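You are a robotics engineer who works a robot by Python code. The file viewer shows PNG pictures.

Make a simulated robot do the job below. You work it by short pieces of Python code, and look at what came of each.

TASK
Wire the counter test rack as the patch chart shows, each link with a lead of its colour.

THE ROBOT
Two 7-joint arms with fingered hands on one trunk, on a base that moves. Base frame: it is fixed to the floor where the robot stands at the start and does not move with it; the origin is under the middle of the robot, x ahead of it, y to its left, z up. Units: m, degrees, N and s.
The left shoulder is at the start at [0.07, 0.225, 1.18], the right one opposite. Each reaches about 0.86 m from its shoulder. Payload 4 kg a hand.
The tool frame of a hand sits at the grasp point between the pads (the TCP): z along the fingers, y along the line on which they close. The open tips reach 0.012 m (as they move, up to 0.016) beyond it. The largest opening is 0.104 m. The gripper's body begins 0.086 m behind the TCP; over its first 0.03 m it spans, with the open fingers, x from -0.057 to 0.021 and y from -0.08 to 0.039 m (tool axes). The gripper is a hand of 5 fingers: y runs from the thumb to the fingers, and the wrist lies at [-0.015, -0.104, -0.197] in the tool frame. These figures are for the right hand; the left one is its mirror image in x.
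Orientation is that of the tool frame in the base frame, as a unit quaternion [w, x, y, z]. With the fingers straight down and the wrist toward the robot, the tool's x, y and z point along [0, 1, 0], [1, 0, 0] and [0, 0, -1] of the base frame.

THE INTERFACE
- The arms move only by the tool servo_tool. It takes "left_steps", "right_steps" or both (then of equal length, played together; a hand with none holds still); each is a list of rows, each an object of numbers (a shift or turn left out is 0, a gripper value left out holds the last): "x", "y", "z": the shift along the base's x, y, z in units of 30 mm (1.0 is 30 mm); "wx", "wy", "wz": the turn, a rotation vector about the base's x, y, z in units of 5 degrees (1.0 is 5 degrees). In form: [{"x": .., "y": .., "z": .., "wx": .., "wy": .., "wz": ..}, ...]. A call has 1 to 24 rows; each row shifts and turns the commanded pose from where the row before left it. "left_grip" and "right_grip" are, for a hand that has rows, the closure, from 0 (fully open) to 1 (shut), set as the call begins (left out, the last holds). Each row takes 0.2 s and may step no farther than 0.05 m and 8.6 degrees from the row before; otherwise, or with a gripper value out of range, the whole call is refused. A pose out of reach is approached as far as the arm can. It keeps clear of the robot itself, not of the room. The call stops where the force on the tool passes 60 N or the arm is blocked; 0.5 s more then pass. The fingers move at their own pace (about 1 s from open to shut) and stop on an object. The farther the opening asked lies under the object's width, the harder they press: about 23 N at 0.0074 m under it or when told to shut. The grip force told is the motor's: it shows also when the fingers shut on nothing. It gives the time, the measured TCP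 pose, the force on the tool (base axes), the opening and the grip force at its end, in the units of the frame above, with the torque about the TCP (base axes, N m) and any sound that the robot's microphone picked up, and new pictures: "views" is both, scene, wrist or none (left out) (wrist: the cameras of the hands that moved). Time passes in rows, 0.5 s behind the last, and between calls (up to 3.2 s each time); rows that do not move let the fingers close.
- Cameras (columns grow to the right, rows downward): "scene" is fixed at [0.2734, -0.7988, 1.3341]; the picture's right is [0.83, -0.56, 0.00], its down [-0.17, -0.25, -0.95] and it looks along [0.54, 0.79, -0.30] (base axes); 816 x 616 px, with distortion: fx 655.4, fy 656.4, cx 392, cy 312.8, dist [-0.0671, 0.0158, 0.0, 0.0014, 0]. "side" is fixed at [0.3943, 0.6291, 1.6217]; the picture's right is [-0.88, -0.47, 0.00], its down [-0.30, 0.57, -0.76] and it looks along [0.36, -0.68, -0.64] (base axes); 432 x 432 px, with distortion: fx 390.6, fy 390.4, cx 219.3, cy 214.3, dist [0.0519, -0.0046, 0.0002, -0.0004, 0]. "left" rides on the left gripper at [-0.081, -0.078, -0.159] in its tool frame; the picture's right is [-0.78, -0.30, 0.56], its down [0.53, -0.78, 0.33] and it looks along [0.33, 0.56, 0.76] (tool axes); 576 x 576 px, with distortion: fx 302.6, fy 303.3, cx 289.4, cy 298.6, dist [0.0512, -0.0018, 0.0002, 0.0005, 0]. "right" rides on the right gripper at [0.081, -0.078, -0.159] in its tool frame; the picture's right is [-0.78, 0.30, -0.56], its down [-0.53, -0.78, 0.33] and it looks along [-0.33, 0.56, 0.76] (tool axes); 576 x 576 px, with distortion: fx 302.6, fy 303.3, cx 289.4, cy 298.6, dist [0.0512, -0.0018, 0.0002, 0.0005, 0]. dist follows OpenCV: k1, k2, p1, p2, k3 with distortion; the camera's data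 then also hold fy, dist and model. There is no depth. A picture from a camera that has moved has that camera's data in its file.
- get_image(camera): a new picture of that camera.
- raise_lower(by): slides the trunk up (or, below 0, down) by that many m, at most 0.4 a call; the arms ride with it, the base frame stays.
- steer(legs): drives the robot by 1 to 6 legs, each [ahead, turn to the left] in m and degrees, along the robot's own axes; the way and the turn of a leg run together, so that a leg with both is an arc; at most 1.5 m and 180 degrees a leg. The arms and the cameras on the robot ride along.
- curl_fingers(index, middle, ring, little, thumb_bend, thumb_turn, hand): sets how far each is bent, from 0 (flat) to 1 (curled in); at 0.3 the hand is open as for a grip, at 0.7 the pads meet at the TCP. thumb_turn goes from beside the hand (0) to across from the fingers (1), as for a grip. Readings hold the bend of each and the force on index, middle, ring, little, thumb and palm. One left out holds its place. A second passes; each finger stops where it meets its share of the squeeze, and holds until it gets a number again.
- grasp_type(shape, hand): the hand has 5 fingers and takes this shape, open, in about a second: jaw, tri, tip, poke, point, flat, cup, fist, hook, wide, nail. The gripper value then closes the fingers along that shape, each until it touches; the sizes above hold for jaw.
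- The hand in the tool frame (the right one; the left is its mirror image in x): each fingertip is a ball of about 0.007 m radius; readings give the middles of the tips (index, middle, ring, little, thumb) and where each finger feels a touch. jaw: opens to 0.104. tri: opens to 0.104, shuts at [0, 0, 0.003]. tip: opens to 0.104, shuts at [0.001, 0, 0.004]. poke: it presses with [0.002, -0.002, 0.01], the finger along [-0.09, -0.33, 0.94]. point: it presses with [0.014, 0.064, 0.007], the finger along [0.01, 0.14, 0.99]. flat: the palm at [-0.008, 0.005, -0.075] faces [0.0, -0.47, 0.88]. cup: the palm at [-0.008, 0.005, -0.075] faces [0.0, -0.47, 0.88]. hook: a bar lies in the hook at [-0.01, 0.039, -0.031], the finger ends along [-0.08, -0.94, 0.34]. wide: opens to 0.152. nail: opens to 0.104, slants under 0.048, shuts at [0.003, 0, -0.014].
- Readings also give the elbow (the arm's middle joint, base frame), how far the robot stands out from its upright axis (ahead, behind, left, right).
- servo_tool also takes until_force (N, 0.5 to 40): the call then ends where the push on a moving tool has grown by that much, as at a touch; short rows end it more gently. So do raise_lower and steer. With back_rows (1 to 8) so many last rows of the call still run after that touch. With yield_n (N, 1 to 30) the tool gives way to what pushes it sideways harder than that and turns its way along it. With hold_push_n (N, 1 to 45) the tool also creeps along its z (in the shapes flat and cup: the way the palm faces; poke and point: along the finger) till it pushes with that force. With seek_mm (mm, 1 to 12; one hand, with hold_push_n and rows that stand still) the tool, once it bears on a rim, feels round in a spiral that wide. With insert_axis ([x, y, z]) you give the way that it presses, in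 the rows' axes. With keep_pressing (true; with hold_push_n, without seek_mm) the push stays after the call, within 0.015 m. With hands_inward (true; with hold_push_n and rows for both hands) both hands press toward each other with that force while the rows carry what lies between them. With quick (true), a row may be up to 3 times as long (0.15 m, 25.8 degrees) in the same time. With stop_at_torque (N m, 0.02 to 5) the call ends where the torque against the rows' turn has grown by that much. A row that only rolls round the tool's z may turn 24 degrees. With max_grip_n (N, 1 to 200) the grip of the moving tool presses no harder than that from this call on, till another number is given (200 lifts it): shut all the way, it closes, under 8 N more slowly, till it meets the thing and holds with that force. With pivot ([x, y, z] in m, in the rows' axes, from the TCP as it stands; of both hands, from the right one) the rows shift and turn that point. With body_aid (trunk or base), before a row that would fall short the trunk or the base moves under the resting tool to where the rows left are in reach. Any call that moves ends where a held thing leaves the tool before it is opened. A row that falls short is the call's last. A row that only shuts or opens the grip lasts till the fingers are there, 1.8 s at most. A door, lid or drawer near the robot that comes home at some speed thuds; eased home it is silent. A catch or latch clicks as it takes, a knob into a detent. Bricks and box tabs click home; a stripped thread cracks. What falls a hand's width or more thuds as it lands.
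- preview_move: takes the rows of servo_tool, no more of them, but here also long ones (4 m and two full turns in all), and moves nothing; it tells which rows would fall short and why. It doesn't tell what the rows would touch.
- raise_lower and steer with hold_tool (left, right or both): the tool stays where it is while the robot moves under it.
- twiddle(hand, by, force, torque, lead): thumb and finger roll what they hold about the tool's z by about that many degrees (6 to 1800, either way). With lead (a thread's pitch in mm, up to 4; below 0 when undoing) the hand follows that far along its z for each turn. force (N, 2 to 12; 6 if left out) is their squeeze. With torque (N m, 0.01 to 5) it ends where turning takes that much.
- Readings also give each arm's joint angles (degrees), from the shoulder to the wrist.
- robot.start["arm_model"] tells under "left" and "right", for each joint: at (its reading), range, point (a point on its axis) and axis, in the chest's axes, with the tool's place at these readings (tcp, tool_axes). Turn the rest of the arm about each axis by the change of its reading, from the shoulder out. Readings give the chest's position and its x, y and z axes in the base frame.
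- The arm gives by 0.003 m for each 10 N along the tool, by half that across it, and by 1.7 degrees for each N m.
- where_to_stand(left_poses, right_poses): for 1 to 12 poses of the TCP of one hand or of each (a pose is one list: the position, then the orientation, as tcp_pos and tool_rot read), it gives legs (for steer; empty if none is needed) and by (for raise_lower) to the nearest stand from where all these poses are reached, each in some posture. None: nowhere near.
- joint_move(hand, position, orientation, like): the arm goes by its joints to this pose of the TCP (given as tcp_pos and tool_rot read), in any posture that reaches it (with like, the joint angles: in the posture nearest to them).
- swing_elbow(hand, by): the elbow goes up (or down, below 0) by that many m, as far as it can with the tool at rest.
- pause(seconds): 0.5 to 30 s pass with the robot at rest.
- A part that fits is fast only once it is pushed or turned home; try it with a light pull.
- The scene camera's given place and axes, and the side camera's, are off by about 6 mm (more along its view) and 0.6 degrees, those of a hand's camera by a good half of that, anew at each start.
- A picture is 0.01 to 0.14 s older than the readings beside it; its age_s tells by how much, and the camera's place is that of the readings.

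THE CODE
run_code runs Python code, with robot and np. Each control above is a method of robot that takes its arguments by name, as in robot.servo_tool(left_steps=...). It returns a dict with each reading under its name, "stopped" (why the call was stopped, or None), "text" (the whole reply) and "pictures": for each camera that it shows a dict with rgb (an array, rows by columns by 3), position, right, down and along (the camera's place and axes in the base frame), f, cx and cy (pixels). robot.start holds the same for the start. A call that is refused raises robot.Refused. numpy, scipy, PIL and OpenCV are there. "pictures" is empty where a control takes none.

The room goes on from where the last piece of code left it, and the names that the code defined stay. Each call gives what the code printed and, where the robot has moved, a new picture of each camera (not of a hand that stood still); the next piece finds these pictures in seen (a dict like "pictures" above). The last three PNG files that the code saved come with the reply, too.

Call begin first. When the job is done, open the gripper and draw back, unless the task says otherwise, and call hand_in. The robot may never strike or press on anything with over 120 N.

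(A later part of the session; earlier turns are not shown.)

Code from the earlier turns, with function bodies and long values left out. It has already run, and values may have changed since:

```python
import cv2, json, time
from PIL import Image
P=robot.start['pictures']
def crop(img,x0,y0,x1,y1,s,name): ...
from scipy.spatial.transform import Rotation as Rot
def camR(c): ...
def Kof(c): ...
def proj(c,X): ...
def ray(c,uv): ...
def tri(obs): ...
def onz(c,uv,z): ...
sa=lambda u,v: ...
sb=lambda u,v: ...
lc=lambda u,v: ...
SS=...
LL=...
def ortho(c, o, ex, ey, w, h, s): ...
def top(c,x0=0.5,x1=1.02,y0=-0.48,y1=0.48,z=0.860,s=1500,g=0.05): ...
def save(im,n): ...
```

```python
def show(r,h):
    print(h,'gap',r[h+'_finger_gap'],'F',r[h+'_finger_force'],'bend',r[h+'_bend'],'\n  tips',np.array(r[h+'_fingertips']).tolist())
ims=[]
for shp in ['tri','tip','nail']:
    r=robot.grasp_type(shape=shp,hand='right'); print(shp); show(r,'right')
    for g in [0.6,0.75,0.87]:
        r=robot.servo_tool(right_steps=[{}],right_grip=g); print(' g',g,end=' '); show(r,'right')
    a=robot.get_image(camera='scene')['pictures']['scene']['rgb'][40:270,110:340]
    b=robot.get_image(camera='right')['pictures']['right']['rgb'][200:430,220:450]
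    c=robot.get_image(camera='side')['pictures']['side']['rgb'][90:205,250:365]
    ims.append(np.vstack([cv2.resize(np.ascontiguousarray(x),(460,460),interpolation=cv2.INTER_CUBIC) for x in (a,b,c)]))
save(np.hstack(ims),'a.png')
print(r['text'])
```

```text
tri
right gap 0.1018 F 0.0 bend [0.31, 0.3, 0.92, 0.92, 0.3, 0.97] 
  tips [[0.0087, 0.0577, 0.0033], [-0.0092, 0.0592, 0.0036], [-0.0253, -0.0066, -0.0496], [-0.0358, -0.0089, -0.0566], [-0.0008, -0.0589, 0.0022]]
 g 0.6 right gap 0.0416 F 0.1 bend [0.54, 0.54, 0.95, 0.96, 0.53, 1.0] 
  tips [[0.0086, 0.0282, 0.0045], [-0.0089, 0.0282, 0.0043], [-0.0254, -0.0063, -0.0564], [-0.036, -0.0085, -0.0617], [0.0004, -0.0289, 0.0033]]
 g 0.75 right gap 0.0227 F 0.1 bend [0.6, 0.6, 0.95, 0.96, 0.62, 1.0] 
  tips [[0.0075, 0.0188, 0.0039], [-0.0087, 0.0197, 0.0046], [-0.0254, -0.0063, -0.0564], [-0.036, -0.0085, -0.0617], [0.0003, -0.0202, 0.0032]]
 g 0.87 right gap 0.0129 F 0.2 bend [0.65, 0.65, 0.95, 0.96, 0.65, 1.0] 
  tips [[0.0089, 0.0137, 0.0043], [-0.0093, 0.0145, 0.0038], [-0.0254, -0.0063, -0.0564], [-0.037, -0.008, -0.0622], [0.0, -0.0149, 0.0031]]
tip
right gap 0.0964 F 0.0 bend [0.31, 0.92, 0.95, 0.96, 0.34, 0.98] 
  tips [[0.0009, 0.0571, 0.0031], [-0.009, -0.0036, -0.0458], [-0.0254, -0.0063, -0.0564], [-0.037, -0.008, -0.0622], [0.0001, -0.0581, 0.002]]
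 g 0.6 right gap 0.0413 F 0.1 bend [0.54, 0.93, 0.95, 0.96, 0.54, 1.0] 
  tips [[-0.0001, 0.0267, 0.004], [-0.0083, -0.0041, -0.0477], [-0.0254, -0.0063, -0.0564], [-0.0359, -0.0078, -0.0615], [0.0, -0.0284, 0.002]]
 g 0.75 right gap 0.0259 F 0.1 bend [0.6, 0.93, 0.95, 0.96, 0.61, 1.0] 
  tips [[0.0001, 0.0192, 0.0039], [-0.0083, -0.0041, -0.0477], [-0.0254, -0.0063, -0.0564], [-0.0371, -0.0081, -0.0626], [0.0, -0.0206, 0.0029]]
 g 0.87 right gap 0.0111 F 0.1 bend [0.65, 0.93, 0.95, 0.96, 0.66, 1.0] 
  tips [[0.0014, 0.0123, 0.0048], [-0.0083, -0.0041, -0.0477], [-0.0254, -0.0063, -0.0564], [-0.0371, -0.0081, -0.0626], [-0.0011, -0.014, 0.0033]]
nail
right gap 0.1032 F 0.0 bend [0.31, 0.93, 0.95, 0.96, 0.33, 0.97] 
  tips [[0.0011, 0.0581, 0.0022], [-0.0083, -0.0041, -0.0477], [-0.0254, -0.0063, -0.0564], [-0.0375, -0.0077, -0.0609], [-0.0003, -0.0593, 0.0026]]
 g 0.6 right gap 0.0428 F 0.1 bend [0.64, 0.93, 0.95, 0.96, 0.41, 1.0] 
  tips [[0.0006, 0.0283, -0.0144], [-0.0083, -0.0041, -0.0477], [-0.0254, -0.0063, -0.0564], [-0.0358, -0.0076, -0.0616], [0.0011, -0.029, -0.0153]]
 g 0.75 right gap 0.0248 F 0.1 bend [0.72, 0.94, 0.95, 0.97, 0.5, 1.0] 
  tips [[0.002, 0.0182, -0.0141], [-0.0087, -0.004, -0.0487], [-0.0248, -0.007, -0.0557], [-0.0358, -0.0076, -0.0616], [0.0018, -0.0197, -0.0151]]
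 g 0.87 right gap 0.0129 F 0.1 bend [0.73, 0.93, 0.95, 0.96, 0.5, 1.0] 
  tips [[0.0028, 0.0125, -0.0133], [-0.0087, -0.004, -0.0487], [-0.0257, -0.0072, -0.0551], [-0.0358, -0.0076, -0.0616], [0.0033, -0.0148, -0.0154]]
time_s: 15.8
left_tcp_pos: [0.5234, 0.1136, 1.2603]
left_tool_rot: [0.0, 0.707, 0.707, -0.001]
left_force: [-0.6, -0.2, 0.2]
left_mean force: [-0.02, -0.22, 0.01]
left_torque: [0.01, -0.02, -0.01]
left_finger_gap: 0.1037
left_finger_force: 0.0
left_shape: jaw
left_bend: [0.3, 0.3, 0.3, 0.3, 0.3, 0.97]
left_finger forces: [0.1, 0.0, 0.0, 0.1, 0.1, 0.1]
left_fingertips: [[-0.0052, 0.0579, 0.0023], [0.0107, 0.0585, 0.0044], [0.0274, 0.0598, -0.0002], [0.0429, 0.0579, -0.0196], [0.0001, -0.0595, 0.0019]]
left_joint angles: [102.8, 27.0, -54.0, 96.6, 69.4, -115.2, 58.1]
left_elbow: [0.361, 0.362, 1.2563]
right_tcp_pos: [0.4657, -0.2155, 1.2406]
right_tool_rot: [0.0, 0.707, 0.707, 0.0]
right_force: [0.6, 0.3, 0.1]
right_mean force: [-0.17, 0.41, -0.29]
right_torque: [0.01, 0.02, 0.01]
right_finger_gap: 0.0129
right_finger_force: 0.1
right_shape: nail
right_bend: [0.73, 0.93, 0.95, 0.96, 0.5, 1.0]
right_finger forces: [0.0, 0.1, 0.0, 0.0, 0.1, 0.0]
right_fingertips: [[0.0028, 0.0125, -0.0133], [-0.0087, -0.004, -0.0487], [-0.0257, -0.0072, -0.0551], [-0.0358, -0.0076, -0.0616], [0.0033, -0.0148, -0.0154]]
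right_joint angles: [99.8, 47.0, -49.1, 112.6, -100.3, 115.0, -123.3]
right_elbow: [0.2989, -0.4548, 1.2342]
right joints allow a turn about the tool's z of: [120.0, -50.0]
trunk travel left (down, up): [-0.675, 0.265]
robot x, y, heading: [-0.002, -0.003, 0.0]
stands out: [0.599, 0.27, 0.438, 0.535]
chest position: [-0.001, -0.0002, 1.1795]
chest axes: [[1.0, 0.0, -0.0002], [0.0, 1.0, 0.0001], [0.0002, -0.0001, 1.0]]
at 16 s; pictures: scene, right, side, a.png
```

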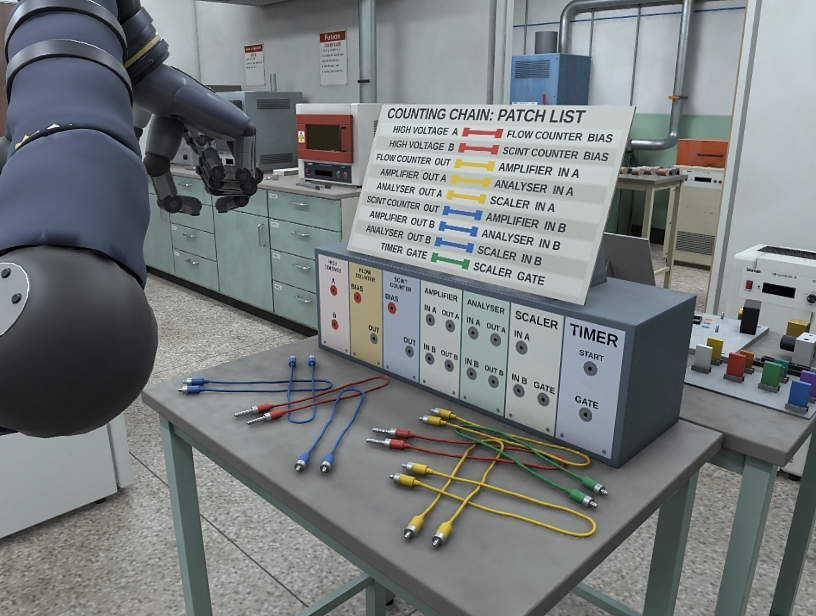

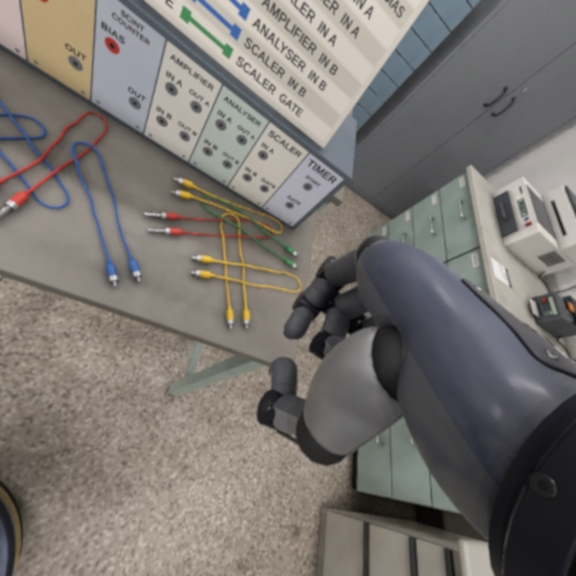

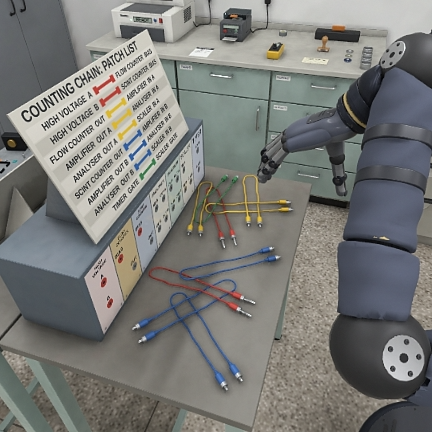

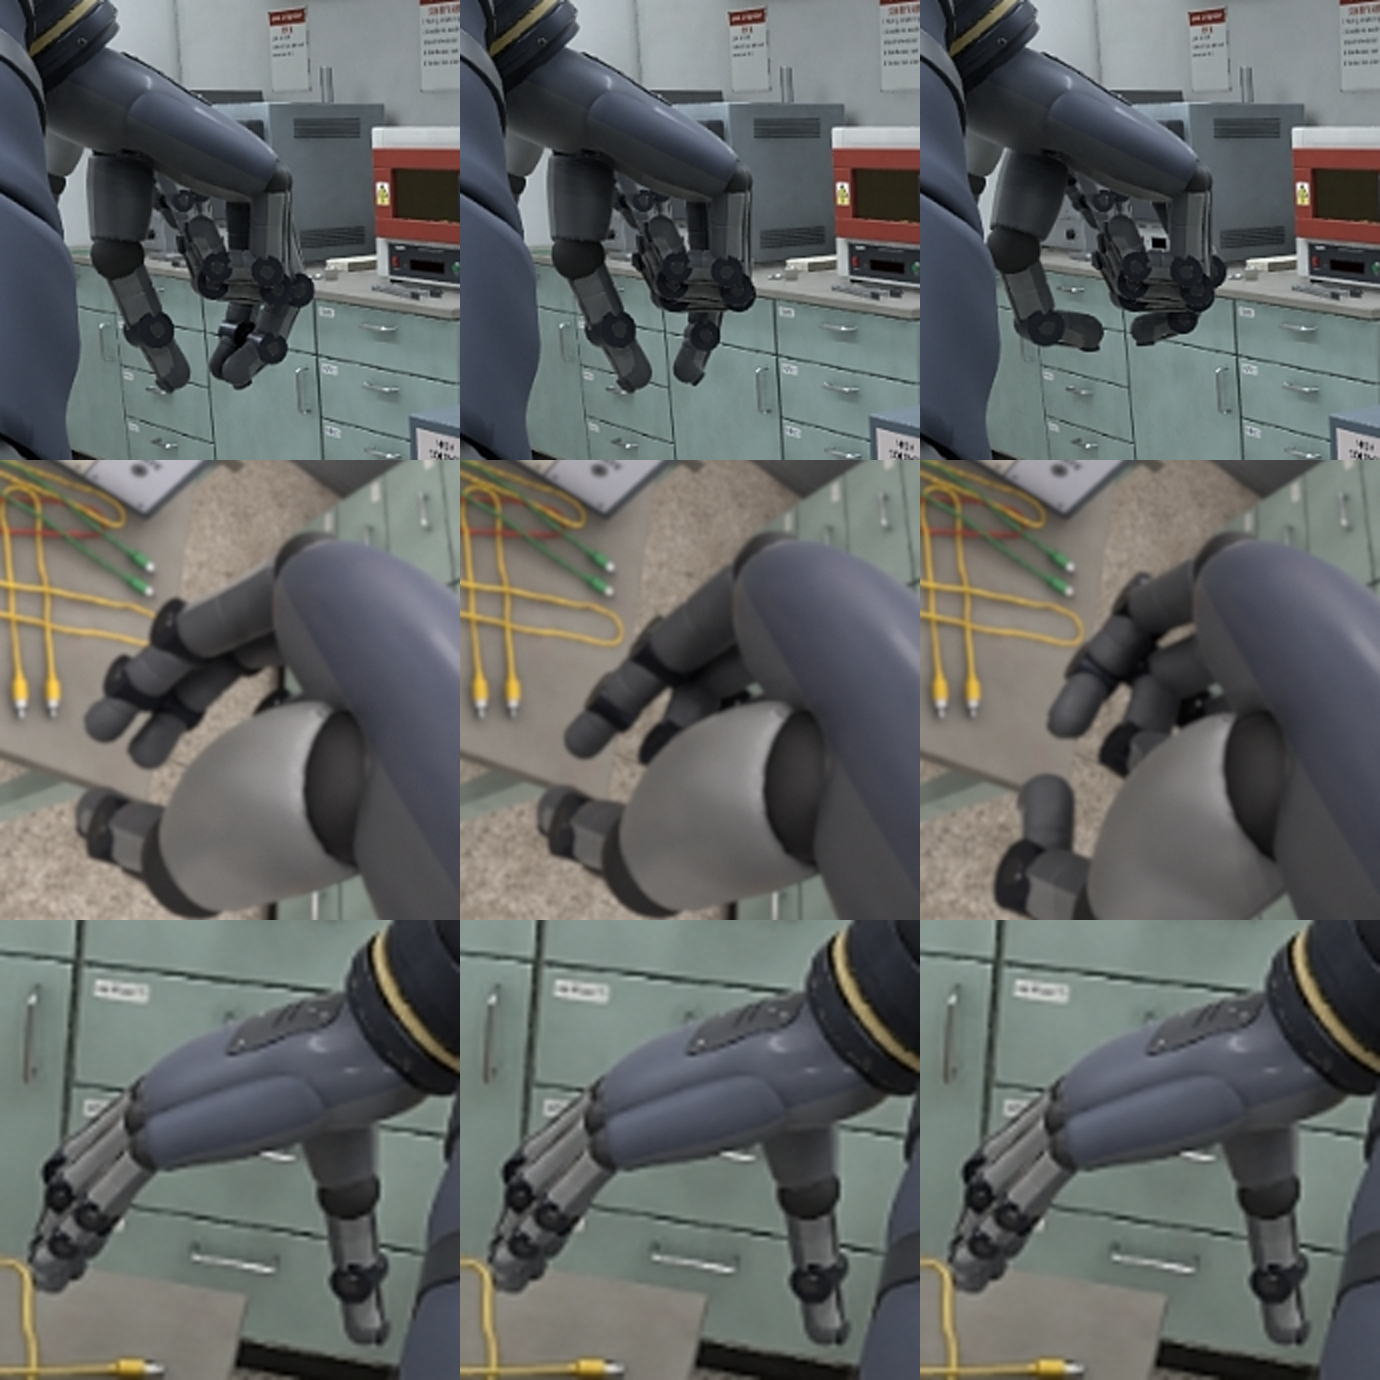

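```python
AM=robot.start['arm_model']
def orth(R):
    u,s,vt=np.linalg.svd(R); return u@vt
def rv(w): return Rot.from_rotvec(w).as_matrix()
def q2R(q): return Rot.from_quat([q[1],q[2],q[3],q[0]]).as_matrix()
def R2q(R):
    q=Rot.from_matrix(R).as_quat(); return [float(q[3]),float(q[0]),float(q[1]),float(q[2])]
def Rz(d): return rv([0,0,np.radians(d)])
MD={}
for h in AM:
    m=AM[h]; ax=np.array(m['axis']); ax/=np.linalg.norm(ax,axis=1)[:,None]
    MD[h]=dict(at=np.array(m['at']),rg=np.array(m['range']),pt=np.array(m['point']),ax=ax,tcp=np.array(m['tcp']),R=orth(np.array(m['tool_axes']).T))
def rod(a,t):
    K=np.array([[0,-a[2],a[1]],[a[2],0,-a[0]],[-a[1],a[0],0]]); return np.eye(3)+np.sin(t)*K+(1-np.cos(t))*K@K
def fk(h,q):
    m=MD[h];R=np.eye(3);t=np.zeros(3);pts=[];axs=[]
    for i in range(7):
        pts.append(R@m['pt'][i]+t);axs.append(R@m['ax'][i])
        Ri=rod(m['ax'][i],np.radians(q[i]-m['at'][i])); t=t+R@(m['pt'][i]-Ri@m['pt'][i]); R=R@Ri
    return R@m['tcp']+t,R@m['R'],np.array(pts),np.array(axs)
def ik(h,p,R,q0,it=60):
    m=MD[h];q=np.array(q0,float)
    for k in range(it):
        pp,RR,pts,axs=fk(h,q)
        e=np.r_[p-pp,0.3*Rot.from_matrix(R@RR.T).as_rotvec()]
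        if np.linalg.norm(e)<2e-4: return q,True
        J=np.vstack([np.cross(axs,pp-pts).T,0.3*axs.T])
        w=np.ones(7)
        for _ in range(2):
            Jw=J*w; dq=np.degrees(w*(Jw.T@np.linalg.solve(Jw@Jw.T+1e-4*np.eye(6),e)))
            w=np.where(((q<=m['rg'][:,0]+2.01)&(dq<0))|((q>=m['rg'][:,1]-2.01)&(dq>0)),0,w)
        dq*=min(1,25/max(1e-9,abs(dq).max()))
        q=np.clip(q+dq,m['rg'][:,0]+2,m['rg'][:,1]-2)
    return q,False
def toolR(h,yaw,th,roll=0):
    # plug axis along yaw; tool tilted by th toward the tip; roll about plug axis
    a=np.array([np.cos(np.radians(yaw)),np.sin(np.radians(yaw)),0]);U=np.array([0,0,1.]);c,s=np.cos(np.radians(th)),np.sin(np.radians(th))
    z=s*a-c*U; x=(c*a+s*U)*(1 if h=='right' else -1)
    return rv(a*np.radians(roll))@np.array([x,np.cross(z,x),z]).T
rng=np.random.default_rng(0)
def sols(h,p,R,chest,hd,n=10):
    pc=Rz(-hd)@(np.array(p)-chest);Rc=Rz(-hd)@R;out=[]
    for k in range(n):
        m=MD[h]
        q0=np.r_[rng.uniform(20,90),rng.uniform(0,70),rng.uniform(-70,20),rng.uniform(50,110),rng.uniform(-150,150),rng.uniform(-100,100),rng.uniform(-160,160)]
        q,ok=ik(h,pc,Rc,q0)
        if ok: out.append((q,Rz(hd)@fk(h,q)[2][3]+chest))
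    return out
print(fk('right',MD['right']['at'])[:2])
chest=np.array([0.18,0.03,1.28]);hd=9.8
for h,p,yaw in [('right',(0.90,0.03,0.92),9.8),('right',(0.86,0.28,0.99),9.8),('right',(0.95,-0.265,0.92),9.8),('left',(0.90,0.03,0.92),9.8),('left',(0.95,-0.265,0.92),9.8),('left',(0.86,0.28,0.99),9.8),
   ('left',(0.62,-0.06,0.866),-131),('left',(0.64,0.1,0.866),180),('right',(0.64,0.1,0.866),180),('right',(0.8,0.27,0.866),62),('right',(0.58,0.29,0.866),150),('left',(0.9,-0.33,0.866),-90),('right',(0.9,-0.33,0.866),-90),('right',(0.75,-0.18,0.866),120),('left',(0.67,-0.27,0.866),-150),('right',(0.88,-0.06,0.866),117)]:
    S=sols(h,p,toolR(h,yaw,25),chest,hd,8)
    print(h,p,yaw,len(S))
    for q,e in S[:3]: print('    ',np.round(q),np.round(e,2))
```

```text
(array([ 0.4645, -0.2159,  0.0613]), array([[-0.0001,  1.    ,  0.0002],
       [ 1.    ,  0.0001, -0.0001],
       [-0.0001,  0.0002, -1.    ]]))
right (0.9, 0.03, 0.92) 9.8 6
     [ 54.  -8. -38.  43. 162.  92. -53.] [ 0.54 -0.08  1.1 ]
     [  70.    1.  -88.   43. -147.   90.  -33.] [ 0.59 -0.11  1.17]
     [ 67.   0. -78.  43.  24. -92. 144.] [ 0.58 -0.11  1.15]
right (0.86, 0.28, 0.99) 9.8 0
right (0.95, -0.265, 0.92) 9.8 7
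     [ 52.  31. -47.  57.   9. -79. 118.] [ 0.55 -0.29  1.11]
     [ 45.  21. -22.  57.  -9. -79. 106.] [ 0.54 -0.25  1.07]
     [ 43.   9.   3.  57. 150.  74. -87.] [ 0.53 -0.19  1.05]
left (0.9, 0.03, 0.92) 9.8 0
left (0.95, -0.265, 0.92) 9.8 0
left (0.86, 0.28, 0.99) 9.8 8
     [ 51. -19.  -6.  52. 130.  93. -72.] [0.48 0.2  1.1 ]
     [  72.    5.  -78.   52. -152.   99.  -38.] [0.52 0.33 1.18]
     [  99.   -6. -145.   52.   93.  -72.  157.] [0.54 0.28 1.32]
left (0.62, -0.06, 0.866) -131 8
     [  13.  -16.  -27.   86. -154.   77.  166.] [0.32 0.18 0.98]
     [  90.   -4. -138.   86.   -7.   -5.  145.] [0.54 0.28 1.27]
     [  89.   -2. -135.   86. -162.    5.  -62.] [0.54 0.29 1.26]
left (0.64, 0.1, 0.866) 180 6
     [ 45.   5. -45.  57.  76. -94. -57.] [0.45 0.32 1.06]
     [ 55.  11. -70.  57. -81.  81. 124.] [0.47 0.35 1.1 ]
     [  75.   11. -113.   57.  -39.   63.  113.] [0.51 0.36 1.19]
right (0.64, 0.1, 0.866) 180 4
     [ 45.  20. -57.  73.  88. -74. -38.] [ 0.53 -0.23  1.06]
     [  74.   23. -108.   73.  133.  -47.  -49.] [ 0.6  -0.24  1.19]
     [  88.   14. -138.   72.   -6.   39.  107.] [ 0.62 -0.19  1.26]
right (0.8, 0.27, 0.866) 62 6
     [ 43. -21. -44.  44. 159.  64. -79.] [ 0.48 -0.02  1.07]
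     [ 43. -21. -44.  44. -21. -64. 101.] [ 0.48 -0.02  1.07]
     [  80.  -21. -137.   44. -118.   51.  -38.] [ 0.56 -0.    1.21]
right (0.58, 0.29, 0.866) 150 7
     [  89.   -8. -137.   78. -146.    2.  -74.] [ 0.6  -0.07  1.26]
     [ 25.  -9. -42.  78.  37. -67.  -1.] [ 0.42 -0.09  0.99]
     [ 58.   6. -91.  78.  65. -36.  30.] [ 0.57 -0.15  1.11]
left (0.9, -0.33, 0.866) -90 0
right (0.9, -0.33, 0.866) -90 0
right (0.75, -0.18, 0.866) 120 6
     [  87.   59. -132.   84.  -10.   18.  123.] [ 0.51 -0.42  1.26]
     [ 26.  57. -41.  84.  95. -44. -14.] [ 0.43 -0.43  1.12]
     [ 39.  62. -62.  84. 106. -35. -16.] [ 0.45 -0.44  1.15]
left (0.67, -0.27, 0.866) -150 0
right (0.88, -0.06, 0.866) 117 6
     [  43.   22.  -24.   51. -115.   58.  164.] [ 0.53 -0.25  1.07]
     [ 46.  -5.  38.  51.  13. -76. -39.] [ 0.53 -0.12  1.06]
     [ 43.   1.  24.  51.  25. -74. -33.] [ 0.52 -0.15  1.05]
at 16 s; pictures: none, as the robot has not moved
```

```python
sd=lambda u,v:np.array([u,v],float)
for n,a,b in [('chartBR',sa(853,645),None)]: pass
# chart: bar ends seen in scene and left pictures
for n,a,b in [('green L',(403,501),(226,434)),('green R',(499,522),(317,329)),('yel3 L',(450,315),(90,258)),('yel3 R',(549,327),(186,132))]:
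    X,e=tri([(P['scene'],sa(*a)),(P['left'],lc(*b))]); print(n,X,e,'behind panel',(X-np.array([0.92,0,0]))@np.array([0.9854,0.170,0]))
S={'r':r}
def up(r):
    S['r']=r
    if r.get('stopped'): print('STOPPED:',r['stopped'])
    for l in r['text'].split('\n'):
        if 'sound' in l or 'heard' in l: print('   >>',l)
    return r
def pose(h,r=None):
    r=r or S['r']; return np.array(r[h+'_tcp_pos'],float),q2R(r[h+'_tool_rot'])
def rows_to(p0,R0,p1,R1,step=0.03,ast=6.,n=None):
    d=np.array(p1)-p0;w=np.degrees(Rot.from_matrix(R1@R0.T).as_rotvec())
    n=n or max(1,int(np.ceil(max(np.linalg.norm(d)/step,np.linalg.norm(w)/ast))))
    return [dict(zip(['x','y','z','wx','wy','wz'],map(float,np.r_[d/n/0.03,w/n/5]))) for _ in range(n)]
def run(h,rows,grip=None,**kw):
    for i in range(0,len(rows),24):
        a={h+'_steps':rows[i:i+24]}
        if grip is not None: a[h+'_grip']=float(grip)
        r=up(robot.servo_tool(**a,**kw))
        if r['stopped']: break
    return r
def move(h,p=None,R=None,step=0.03,ast=6.,grip=None,quiet=False,**kw):
    p0,R0=pose(h); p=p0 if p is None else np.array(p,float); R=R0 if R is None else R
    r=run(h,rows_to(p0,R0,p,R,step,ast),grip,**kw)
    p1,R1=pose(h); ep=np.linalg.norm(p1-p)*1e3; ea=np.degrees(Rot.from_matrix(R1@R.T).magnitude())
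    if not quiet or ep>4 or ea>2: print(h,'at',p1,'err %.1fmm %.1fdeg'%(ep,ea),'F',r[h+'_force'],'q',np.round(r[h+'_joint angles']).astype(int).tolist(),'elb z %.2f'%r[h+'_elbow'][2])
    return r
up(robot.grasp_type(shape='tip',hand='right'));up(robot.grasp_type(shape='tip',hand='left'))
up(robot.raise_lower(by=0.08))
move('left',[0.42,0.20,1.15],toolR('left',-70,10),grip=0.7)
move('right',[0.42,-0.20,1.15],toolR('right',70,10),grip=0.7)
print(S['r']['text'])
```

```text
green L [0.9334 0.0464 1.0931] [array([-0.5,  0.7]), array([-0.4, -0.8])] behind panel 0.02107888457525586
green R [ 0.9455 -0.0222  1.0937] [array([-0.1,  0.2]), array([-0.1, -0.2])] behind panel 0.021386733529867287
yel3 L [0.9696 0.0527 1.1934] [array([-0.1,  0.2]), array([-0.2, -0.3])] behind panel 0.057802358115198654
yel3 R [ 0.9822 -0.0153  1.194 ] [array([ 0. , -0.1]), array([0.1, 0.1])] behind panel 0.05869353469794792
left at [0.4205 0.2026 1.1509] err 2.8mm 0.3deg F [0.0, 0.7, 0.4] q [96, 63, -76, 142, 69, -96, 98] elb z 1.28
right at [ 0.4177 -0.1992  1.1499] err 2.4mm 0.4deg F [0.5, 0.0, -0.1] q [92, 62, -69, 142, -110, 100, -82] elb z 1.27
time_s: 22.9
left_tcp_pos: [0.4212, 0.2037, 1.1525]
left_tool_rot: [0.073, 0.572, 0.815, -0.049]
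left_force: [-1.2, 0.4, -0.7]
left_torque: [-0.01, 0.03, 0.01]
left_finger_gap: 0.0321
left_finger_force: 0.1
left_shape: tip
left_bend: [0.58, 0.93, 0.95, 0.96, 0.58, 1.0]
left_finger forces: [0.0, 0.1, 0.1, 0.0, 0.0, 0.1]
left_fingertips: [[0.0003, 0.023, 0.0039], [0.0088, -0.0039, -0.0469], [0.0252, -0.0068, -0.0551], [0.036, -0.0077, -0.0621], [-0.0002, -0.0228, 0.0036]]
left_joint angles: [97.0, 62.8, -74.9, 140.9, 70.2, -96.7, 97.6]
left_elbow: [0.2363, 0.5115, 1.2805]
right_tcp_pos: [0.4177, -0.1992, 1.1499]
right_tool_rot: [-0.051, 0.814, 0.574, 0.071]
right_force: [0.5, 0.0, -0.1]
right_torque: [-0.01, -0.02, 0.01]
right_finger_gap: 0.0299
right_finger_force: 0.1
right_shape: tip
right_bend: [0.58, 0.93, 0.95, 0.96, 0.59, 1.0]
right_finger forces: [0.0, 0.0, 0.0, 0.1, 0.0, 0.0]
right_fingertips: [[0.0004, 0.0207, 0.004], [-0.0078, -0.0032, -0.0469], [-0.0257, -0.0072, -0.0551], [-0.036, -0.0077, -0.0615], [-0.0003, -0.023, 0.0031]]
right_joint angles: [91.9, 61.5, -69.3, 141.6, -110.2, 99.6, -82.3]
right_elbow: [0.2413, -0.5057, 1.2655]
right joints allow a turn about the tool's z of: [280.0, -60.0]
trunk travel left (down, up): [-0.755, 0.185]
robot x, y, heading: [-0.002, -0.003, 0.0]
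stands out: [0.469, 0.27, 0.577, 0.575]
chest position: [0.0003, -0.0012, 1.2528]
chest axes: [[1.0, 0.0, -0.0003], [0.0, 1.0, -0.0002], [0.0003, 0.0002, 1.0]]
at 23 s; pictures: scene, right, left, side
```

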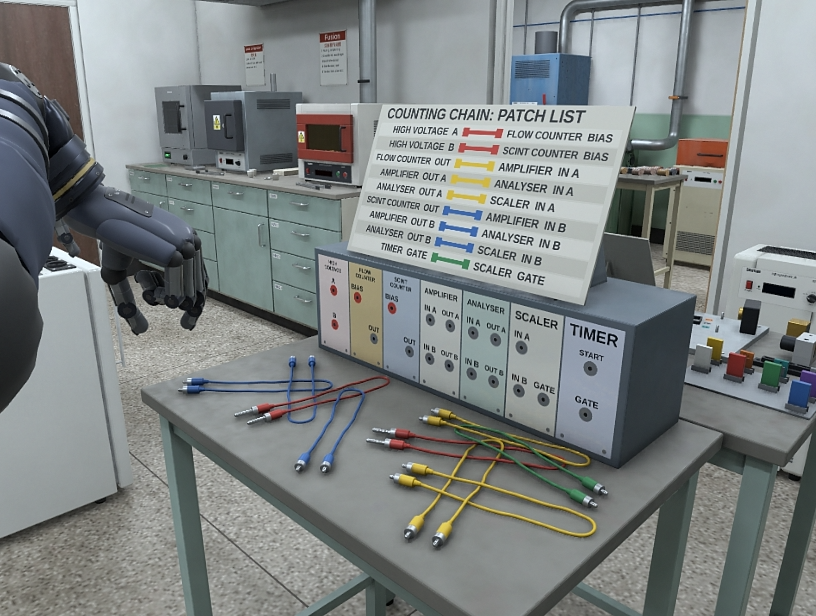

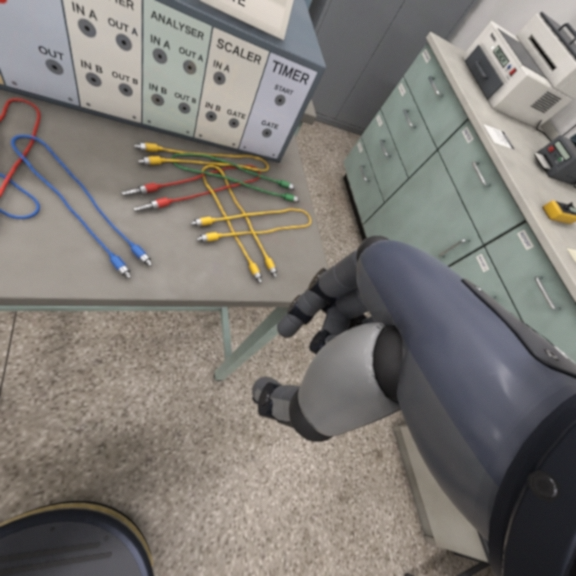

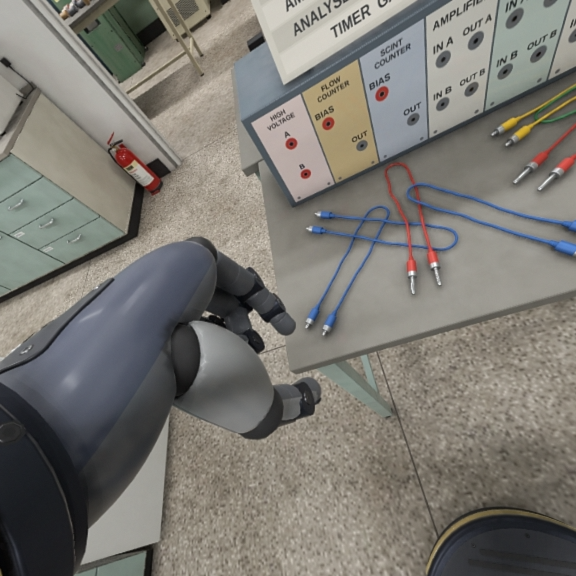

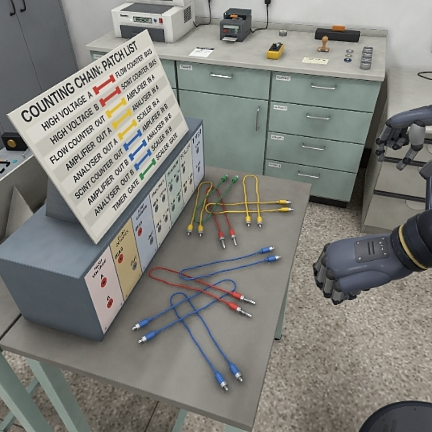

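```python
def base(): 
    return np.array(S['r']['robot x, y, heading'],float)
def wrap(a): return (a+180)%360-180
r=up(robot.steer(legs=[[0,-22.],[0.252,0],[0,31.8]]))
print(r['text'])
```

```text
time_s: 27.6
left_tcp_pos: [0.6099, 0.1794, 1.149]
left_tool_rot: [0.078, 0.497, 0.863, -0.042]
left_force: [-0.3, -0.4, 0.4]
left_torque: [-0.01, 0.02, 0.01]
left_finger_gap: 0.0321
left_finger_force: 0.1
left_shape: tip
left_bend: [0.58, 0.93, 0.95, 0.96, 0.58, 1.0]
left_finger forces: [0.0, 0.0, 0.1, 0.0, 0.0, 0.1]
left_fingertips: [[0.0003, 0.023, 0.0039], [0.0088, -0.0039, -0.0469], [0.0252, -0.0068, -0.0551], [0.036, -0.0077, -0.0621], [-0.0002, -0.0228, 0.0036]]
left_joint angles: [96.8, 62.8, -74.9, 141.1, 70.0, -96.7, 97.6]
left_elbow: [0.3743, 0.4472, 1.2779]
right_tcp_pos: [0.6765, -0.2181, 1.1507]
right_tool_rot: [-0.057, 0.761, 0.643, 0.066]
right_force: [0.7, -0.2, 0.0]
right_torque: [0.03, 0.0, 0.03]
right_finger_gap: 0.0316
right_finger_force: 0.0
right_shape: tip
right_bend: [0.58, 0.93, 0.95, 0.96, 0.59, 1.0]
right_finger forces: [0.1, 0.1, 0.0, 0.1, 0.0, 0.1]
right_fingertips: [[-0.0002, 0.0233, 0.0041], [-0.0084, -0.0041, -0.0466], [-0.0257, -0.0072, -0.0551], [-0.036, -0.0077, -0.0615], [-0.0002, -0.0237, 0.0032]]
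right_joint angles: [91.9, 61.5, -69.1, 141.6, -110.1, 99.7, -82.4]
right_elbow: [0.5601, -0.551, 1.2678]
trunk travel left (down, up): [-0.748, 0.192]
robot x, y, heading: [0.2321, -0.096, 10.5]
stands out: [0.468, 0.27, 0.576, 0.575]
chest position: [0.2308, -0.0954, 1.2527]
chest axes: [[0.9841, 0.1779, 0.0], [-0.1779, 0.9841, 0.0005], [0.0001, -0.0005, 1.0]]
at 28 s; pictures: scene, right, left, side
```

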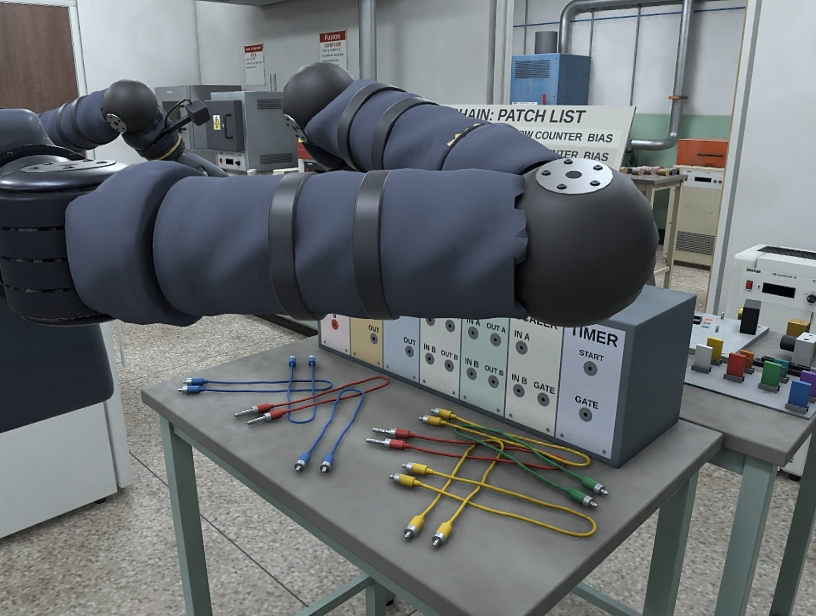

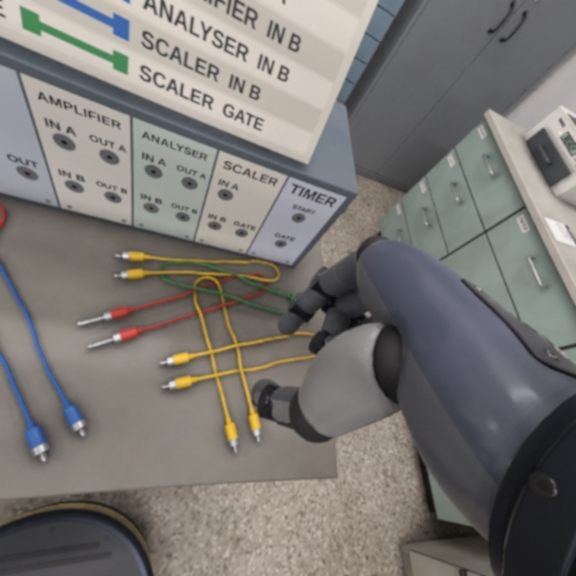

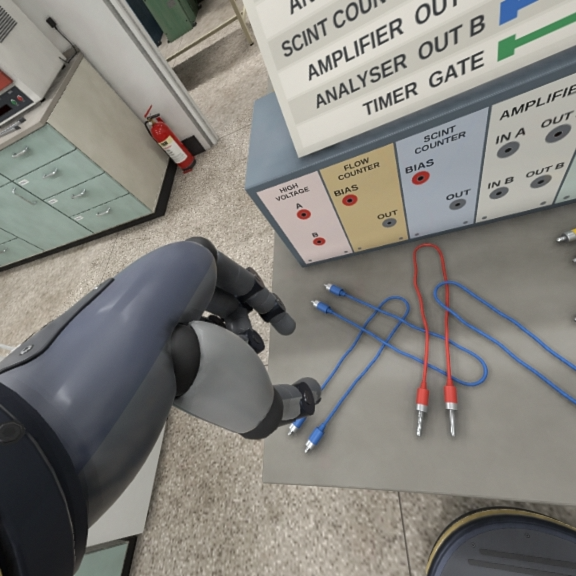

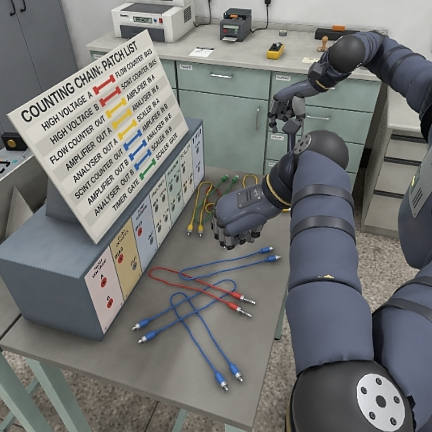

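```python
def snap(cam):
    r=robot.get_image(camera=cam); c=dict(r['pictures'][cam]); c['cam']=cam
    if 'left_tcp_pos' in r: S['r']=r
    return c
CAL=[]
for k in ('scene','side','left','right'):
    c=dict(P[k]);c['cam']=k;CAL.append(c)
r0=robot.get_image(camera='left');print([k for k in r0.keys()])
CAL+= [snap('left'),snap('right')]
for p,yaw,th,roll in [([0.72,0.16,1.05],-45,25,0),([0.74,0.10,1.0],-10,30,0),([0.78,0.2,1.0],10,25,0),([0.70,0.05,1.0],-40,45,0),([0.68,0.10,1.0],-80,20,-25),([0.62,0.2,1.12],-60,20,0)]:
    move('left',p,toolR('left',yaw,th,roll)); robot.pause(seconds=0.6); CAL.append(snap('left'))
for p,yaw,th,roll in [([0.76,-0.16,1.05],65,25,0),([0.78,-0.10,1.0],30,30,0),([0.82,-0.2,1.0],10,25,0),([0.72,-0.05,1.0],60,45,0),([0.70,-0.10,1.0],100,20,25),([0.68,-0.22,1.12],80,20,0)]:
    move('right',p,toolR('right',yaw,th,roll)); robot.pause(seconds=0.6); CAL.append(snap('right'))
save(np.vstack([np.hstack([c['rgb'] for c in CAL[i:i+3]]) for i in (6,9)]),'a.png')
```

```text
['stopped', 'text', 'taken', 'pictures']
left at [0.7205 0.159  1.0523] err 2.6mm 0.4deg F [-1.0, -0.4, 0.0] q [79, 53, -84, 127, 40, -84, 119] elb z 1.22
left at [0.7384 0.1012 1.0006] err 2.1mm 0.3deg F [0.2, 0.5, 0.4] q [70, 26, -86, 114, 30, -115, 156] elb z 1.15
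left at [0.7814 0.1987 0.9963] err 4.2mm 0.3deg F [0.9, -0.3, 0.1] q [73, 28, -83, 96, 37, -115, 156] elb z 1.17
left at [0.6992 0.0503 1.0012] err 1.5mm 0.1deg F [0.3, -0.1, -1.0] q [68, 39, -96, 132, 8, -89, 152] elb z 1.15
left at [0.6802 0.1021 1.0036] err 4.2mm 0.4deg F [-0.2, 0.1, -0.6] q [89, 49, -98, 112, 81, -62, 75] elb z 1.25
left at [0.6191 0.1993 1.1195] err 1.2mm 0.4deg F [0.1, 0.0, 0.9] q [103, 75, -93, 142, 62, -75, 98] elb z 1.28
right at [ 0.7625 -0.1606  1.0499] err 2.6mm 0.3deg F [-0.3, -0.3, 0.4] q [73, 52, -79, 130, -143, 88, -61] elb z 1.20
right at [ 0.777  -0.0986  1.0005] err 3.3mm 0.3deg F [0.0, 0.6, 1.2] q [78, 25, -95, 113, -142, 111, -17] elb z 1.19
right at [ 0.82   -0.2027  1.001 ] err 2.9mm 0.1deg F [0.3, 0.9, 0.0] q [95, 31, -111, 105, -122, 103, -6] elb z 1.27
right at [ 0.7204 -0.0486  0.9978] err 2.6mm 0.4deg F [-0.2, -0.6, 0.1] q [92, 28, -121, 129, -163, 86, -4] elb z 1.26
right at [ 0.7023 -0.0989  1.0033] err 4.2mm 0.3deg F [-0.1, -0.3, -1.2] q [110, 40, -124, 114, -92, 46, -96] elb z 1.34
right at [ 0.6839 -0.2129  1.1114] err 11.8mm 1.8deg F [-0.1, 0.5, -0.2] q [128, 68, -122, 144, -118, 68, -72] elb z 1.34
at 56 s; pictures: scene, right, left, side, a.png
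```

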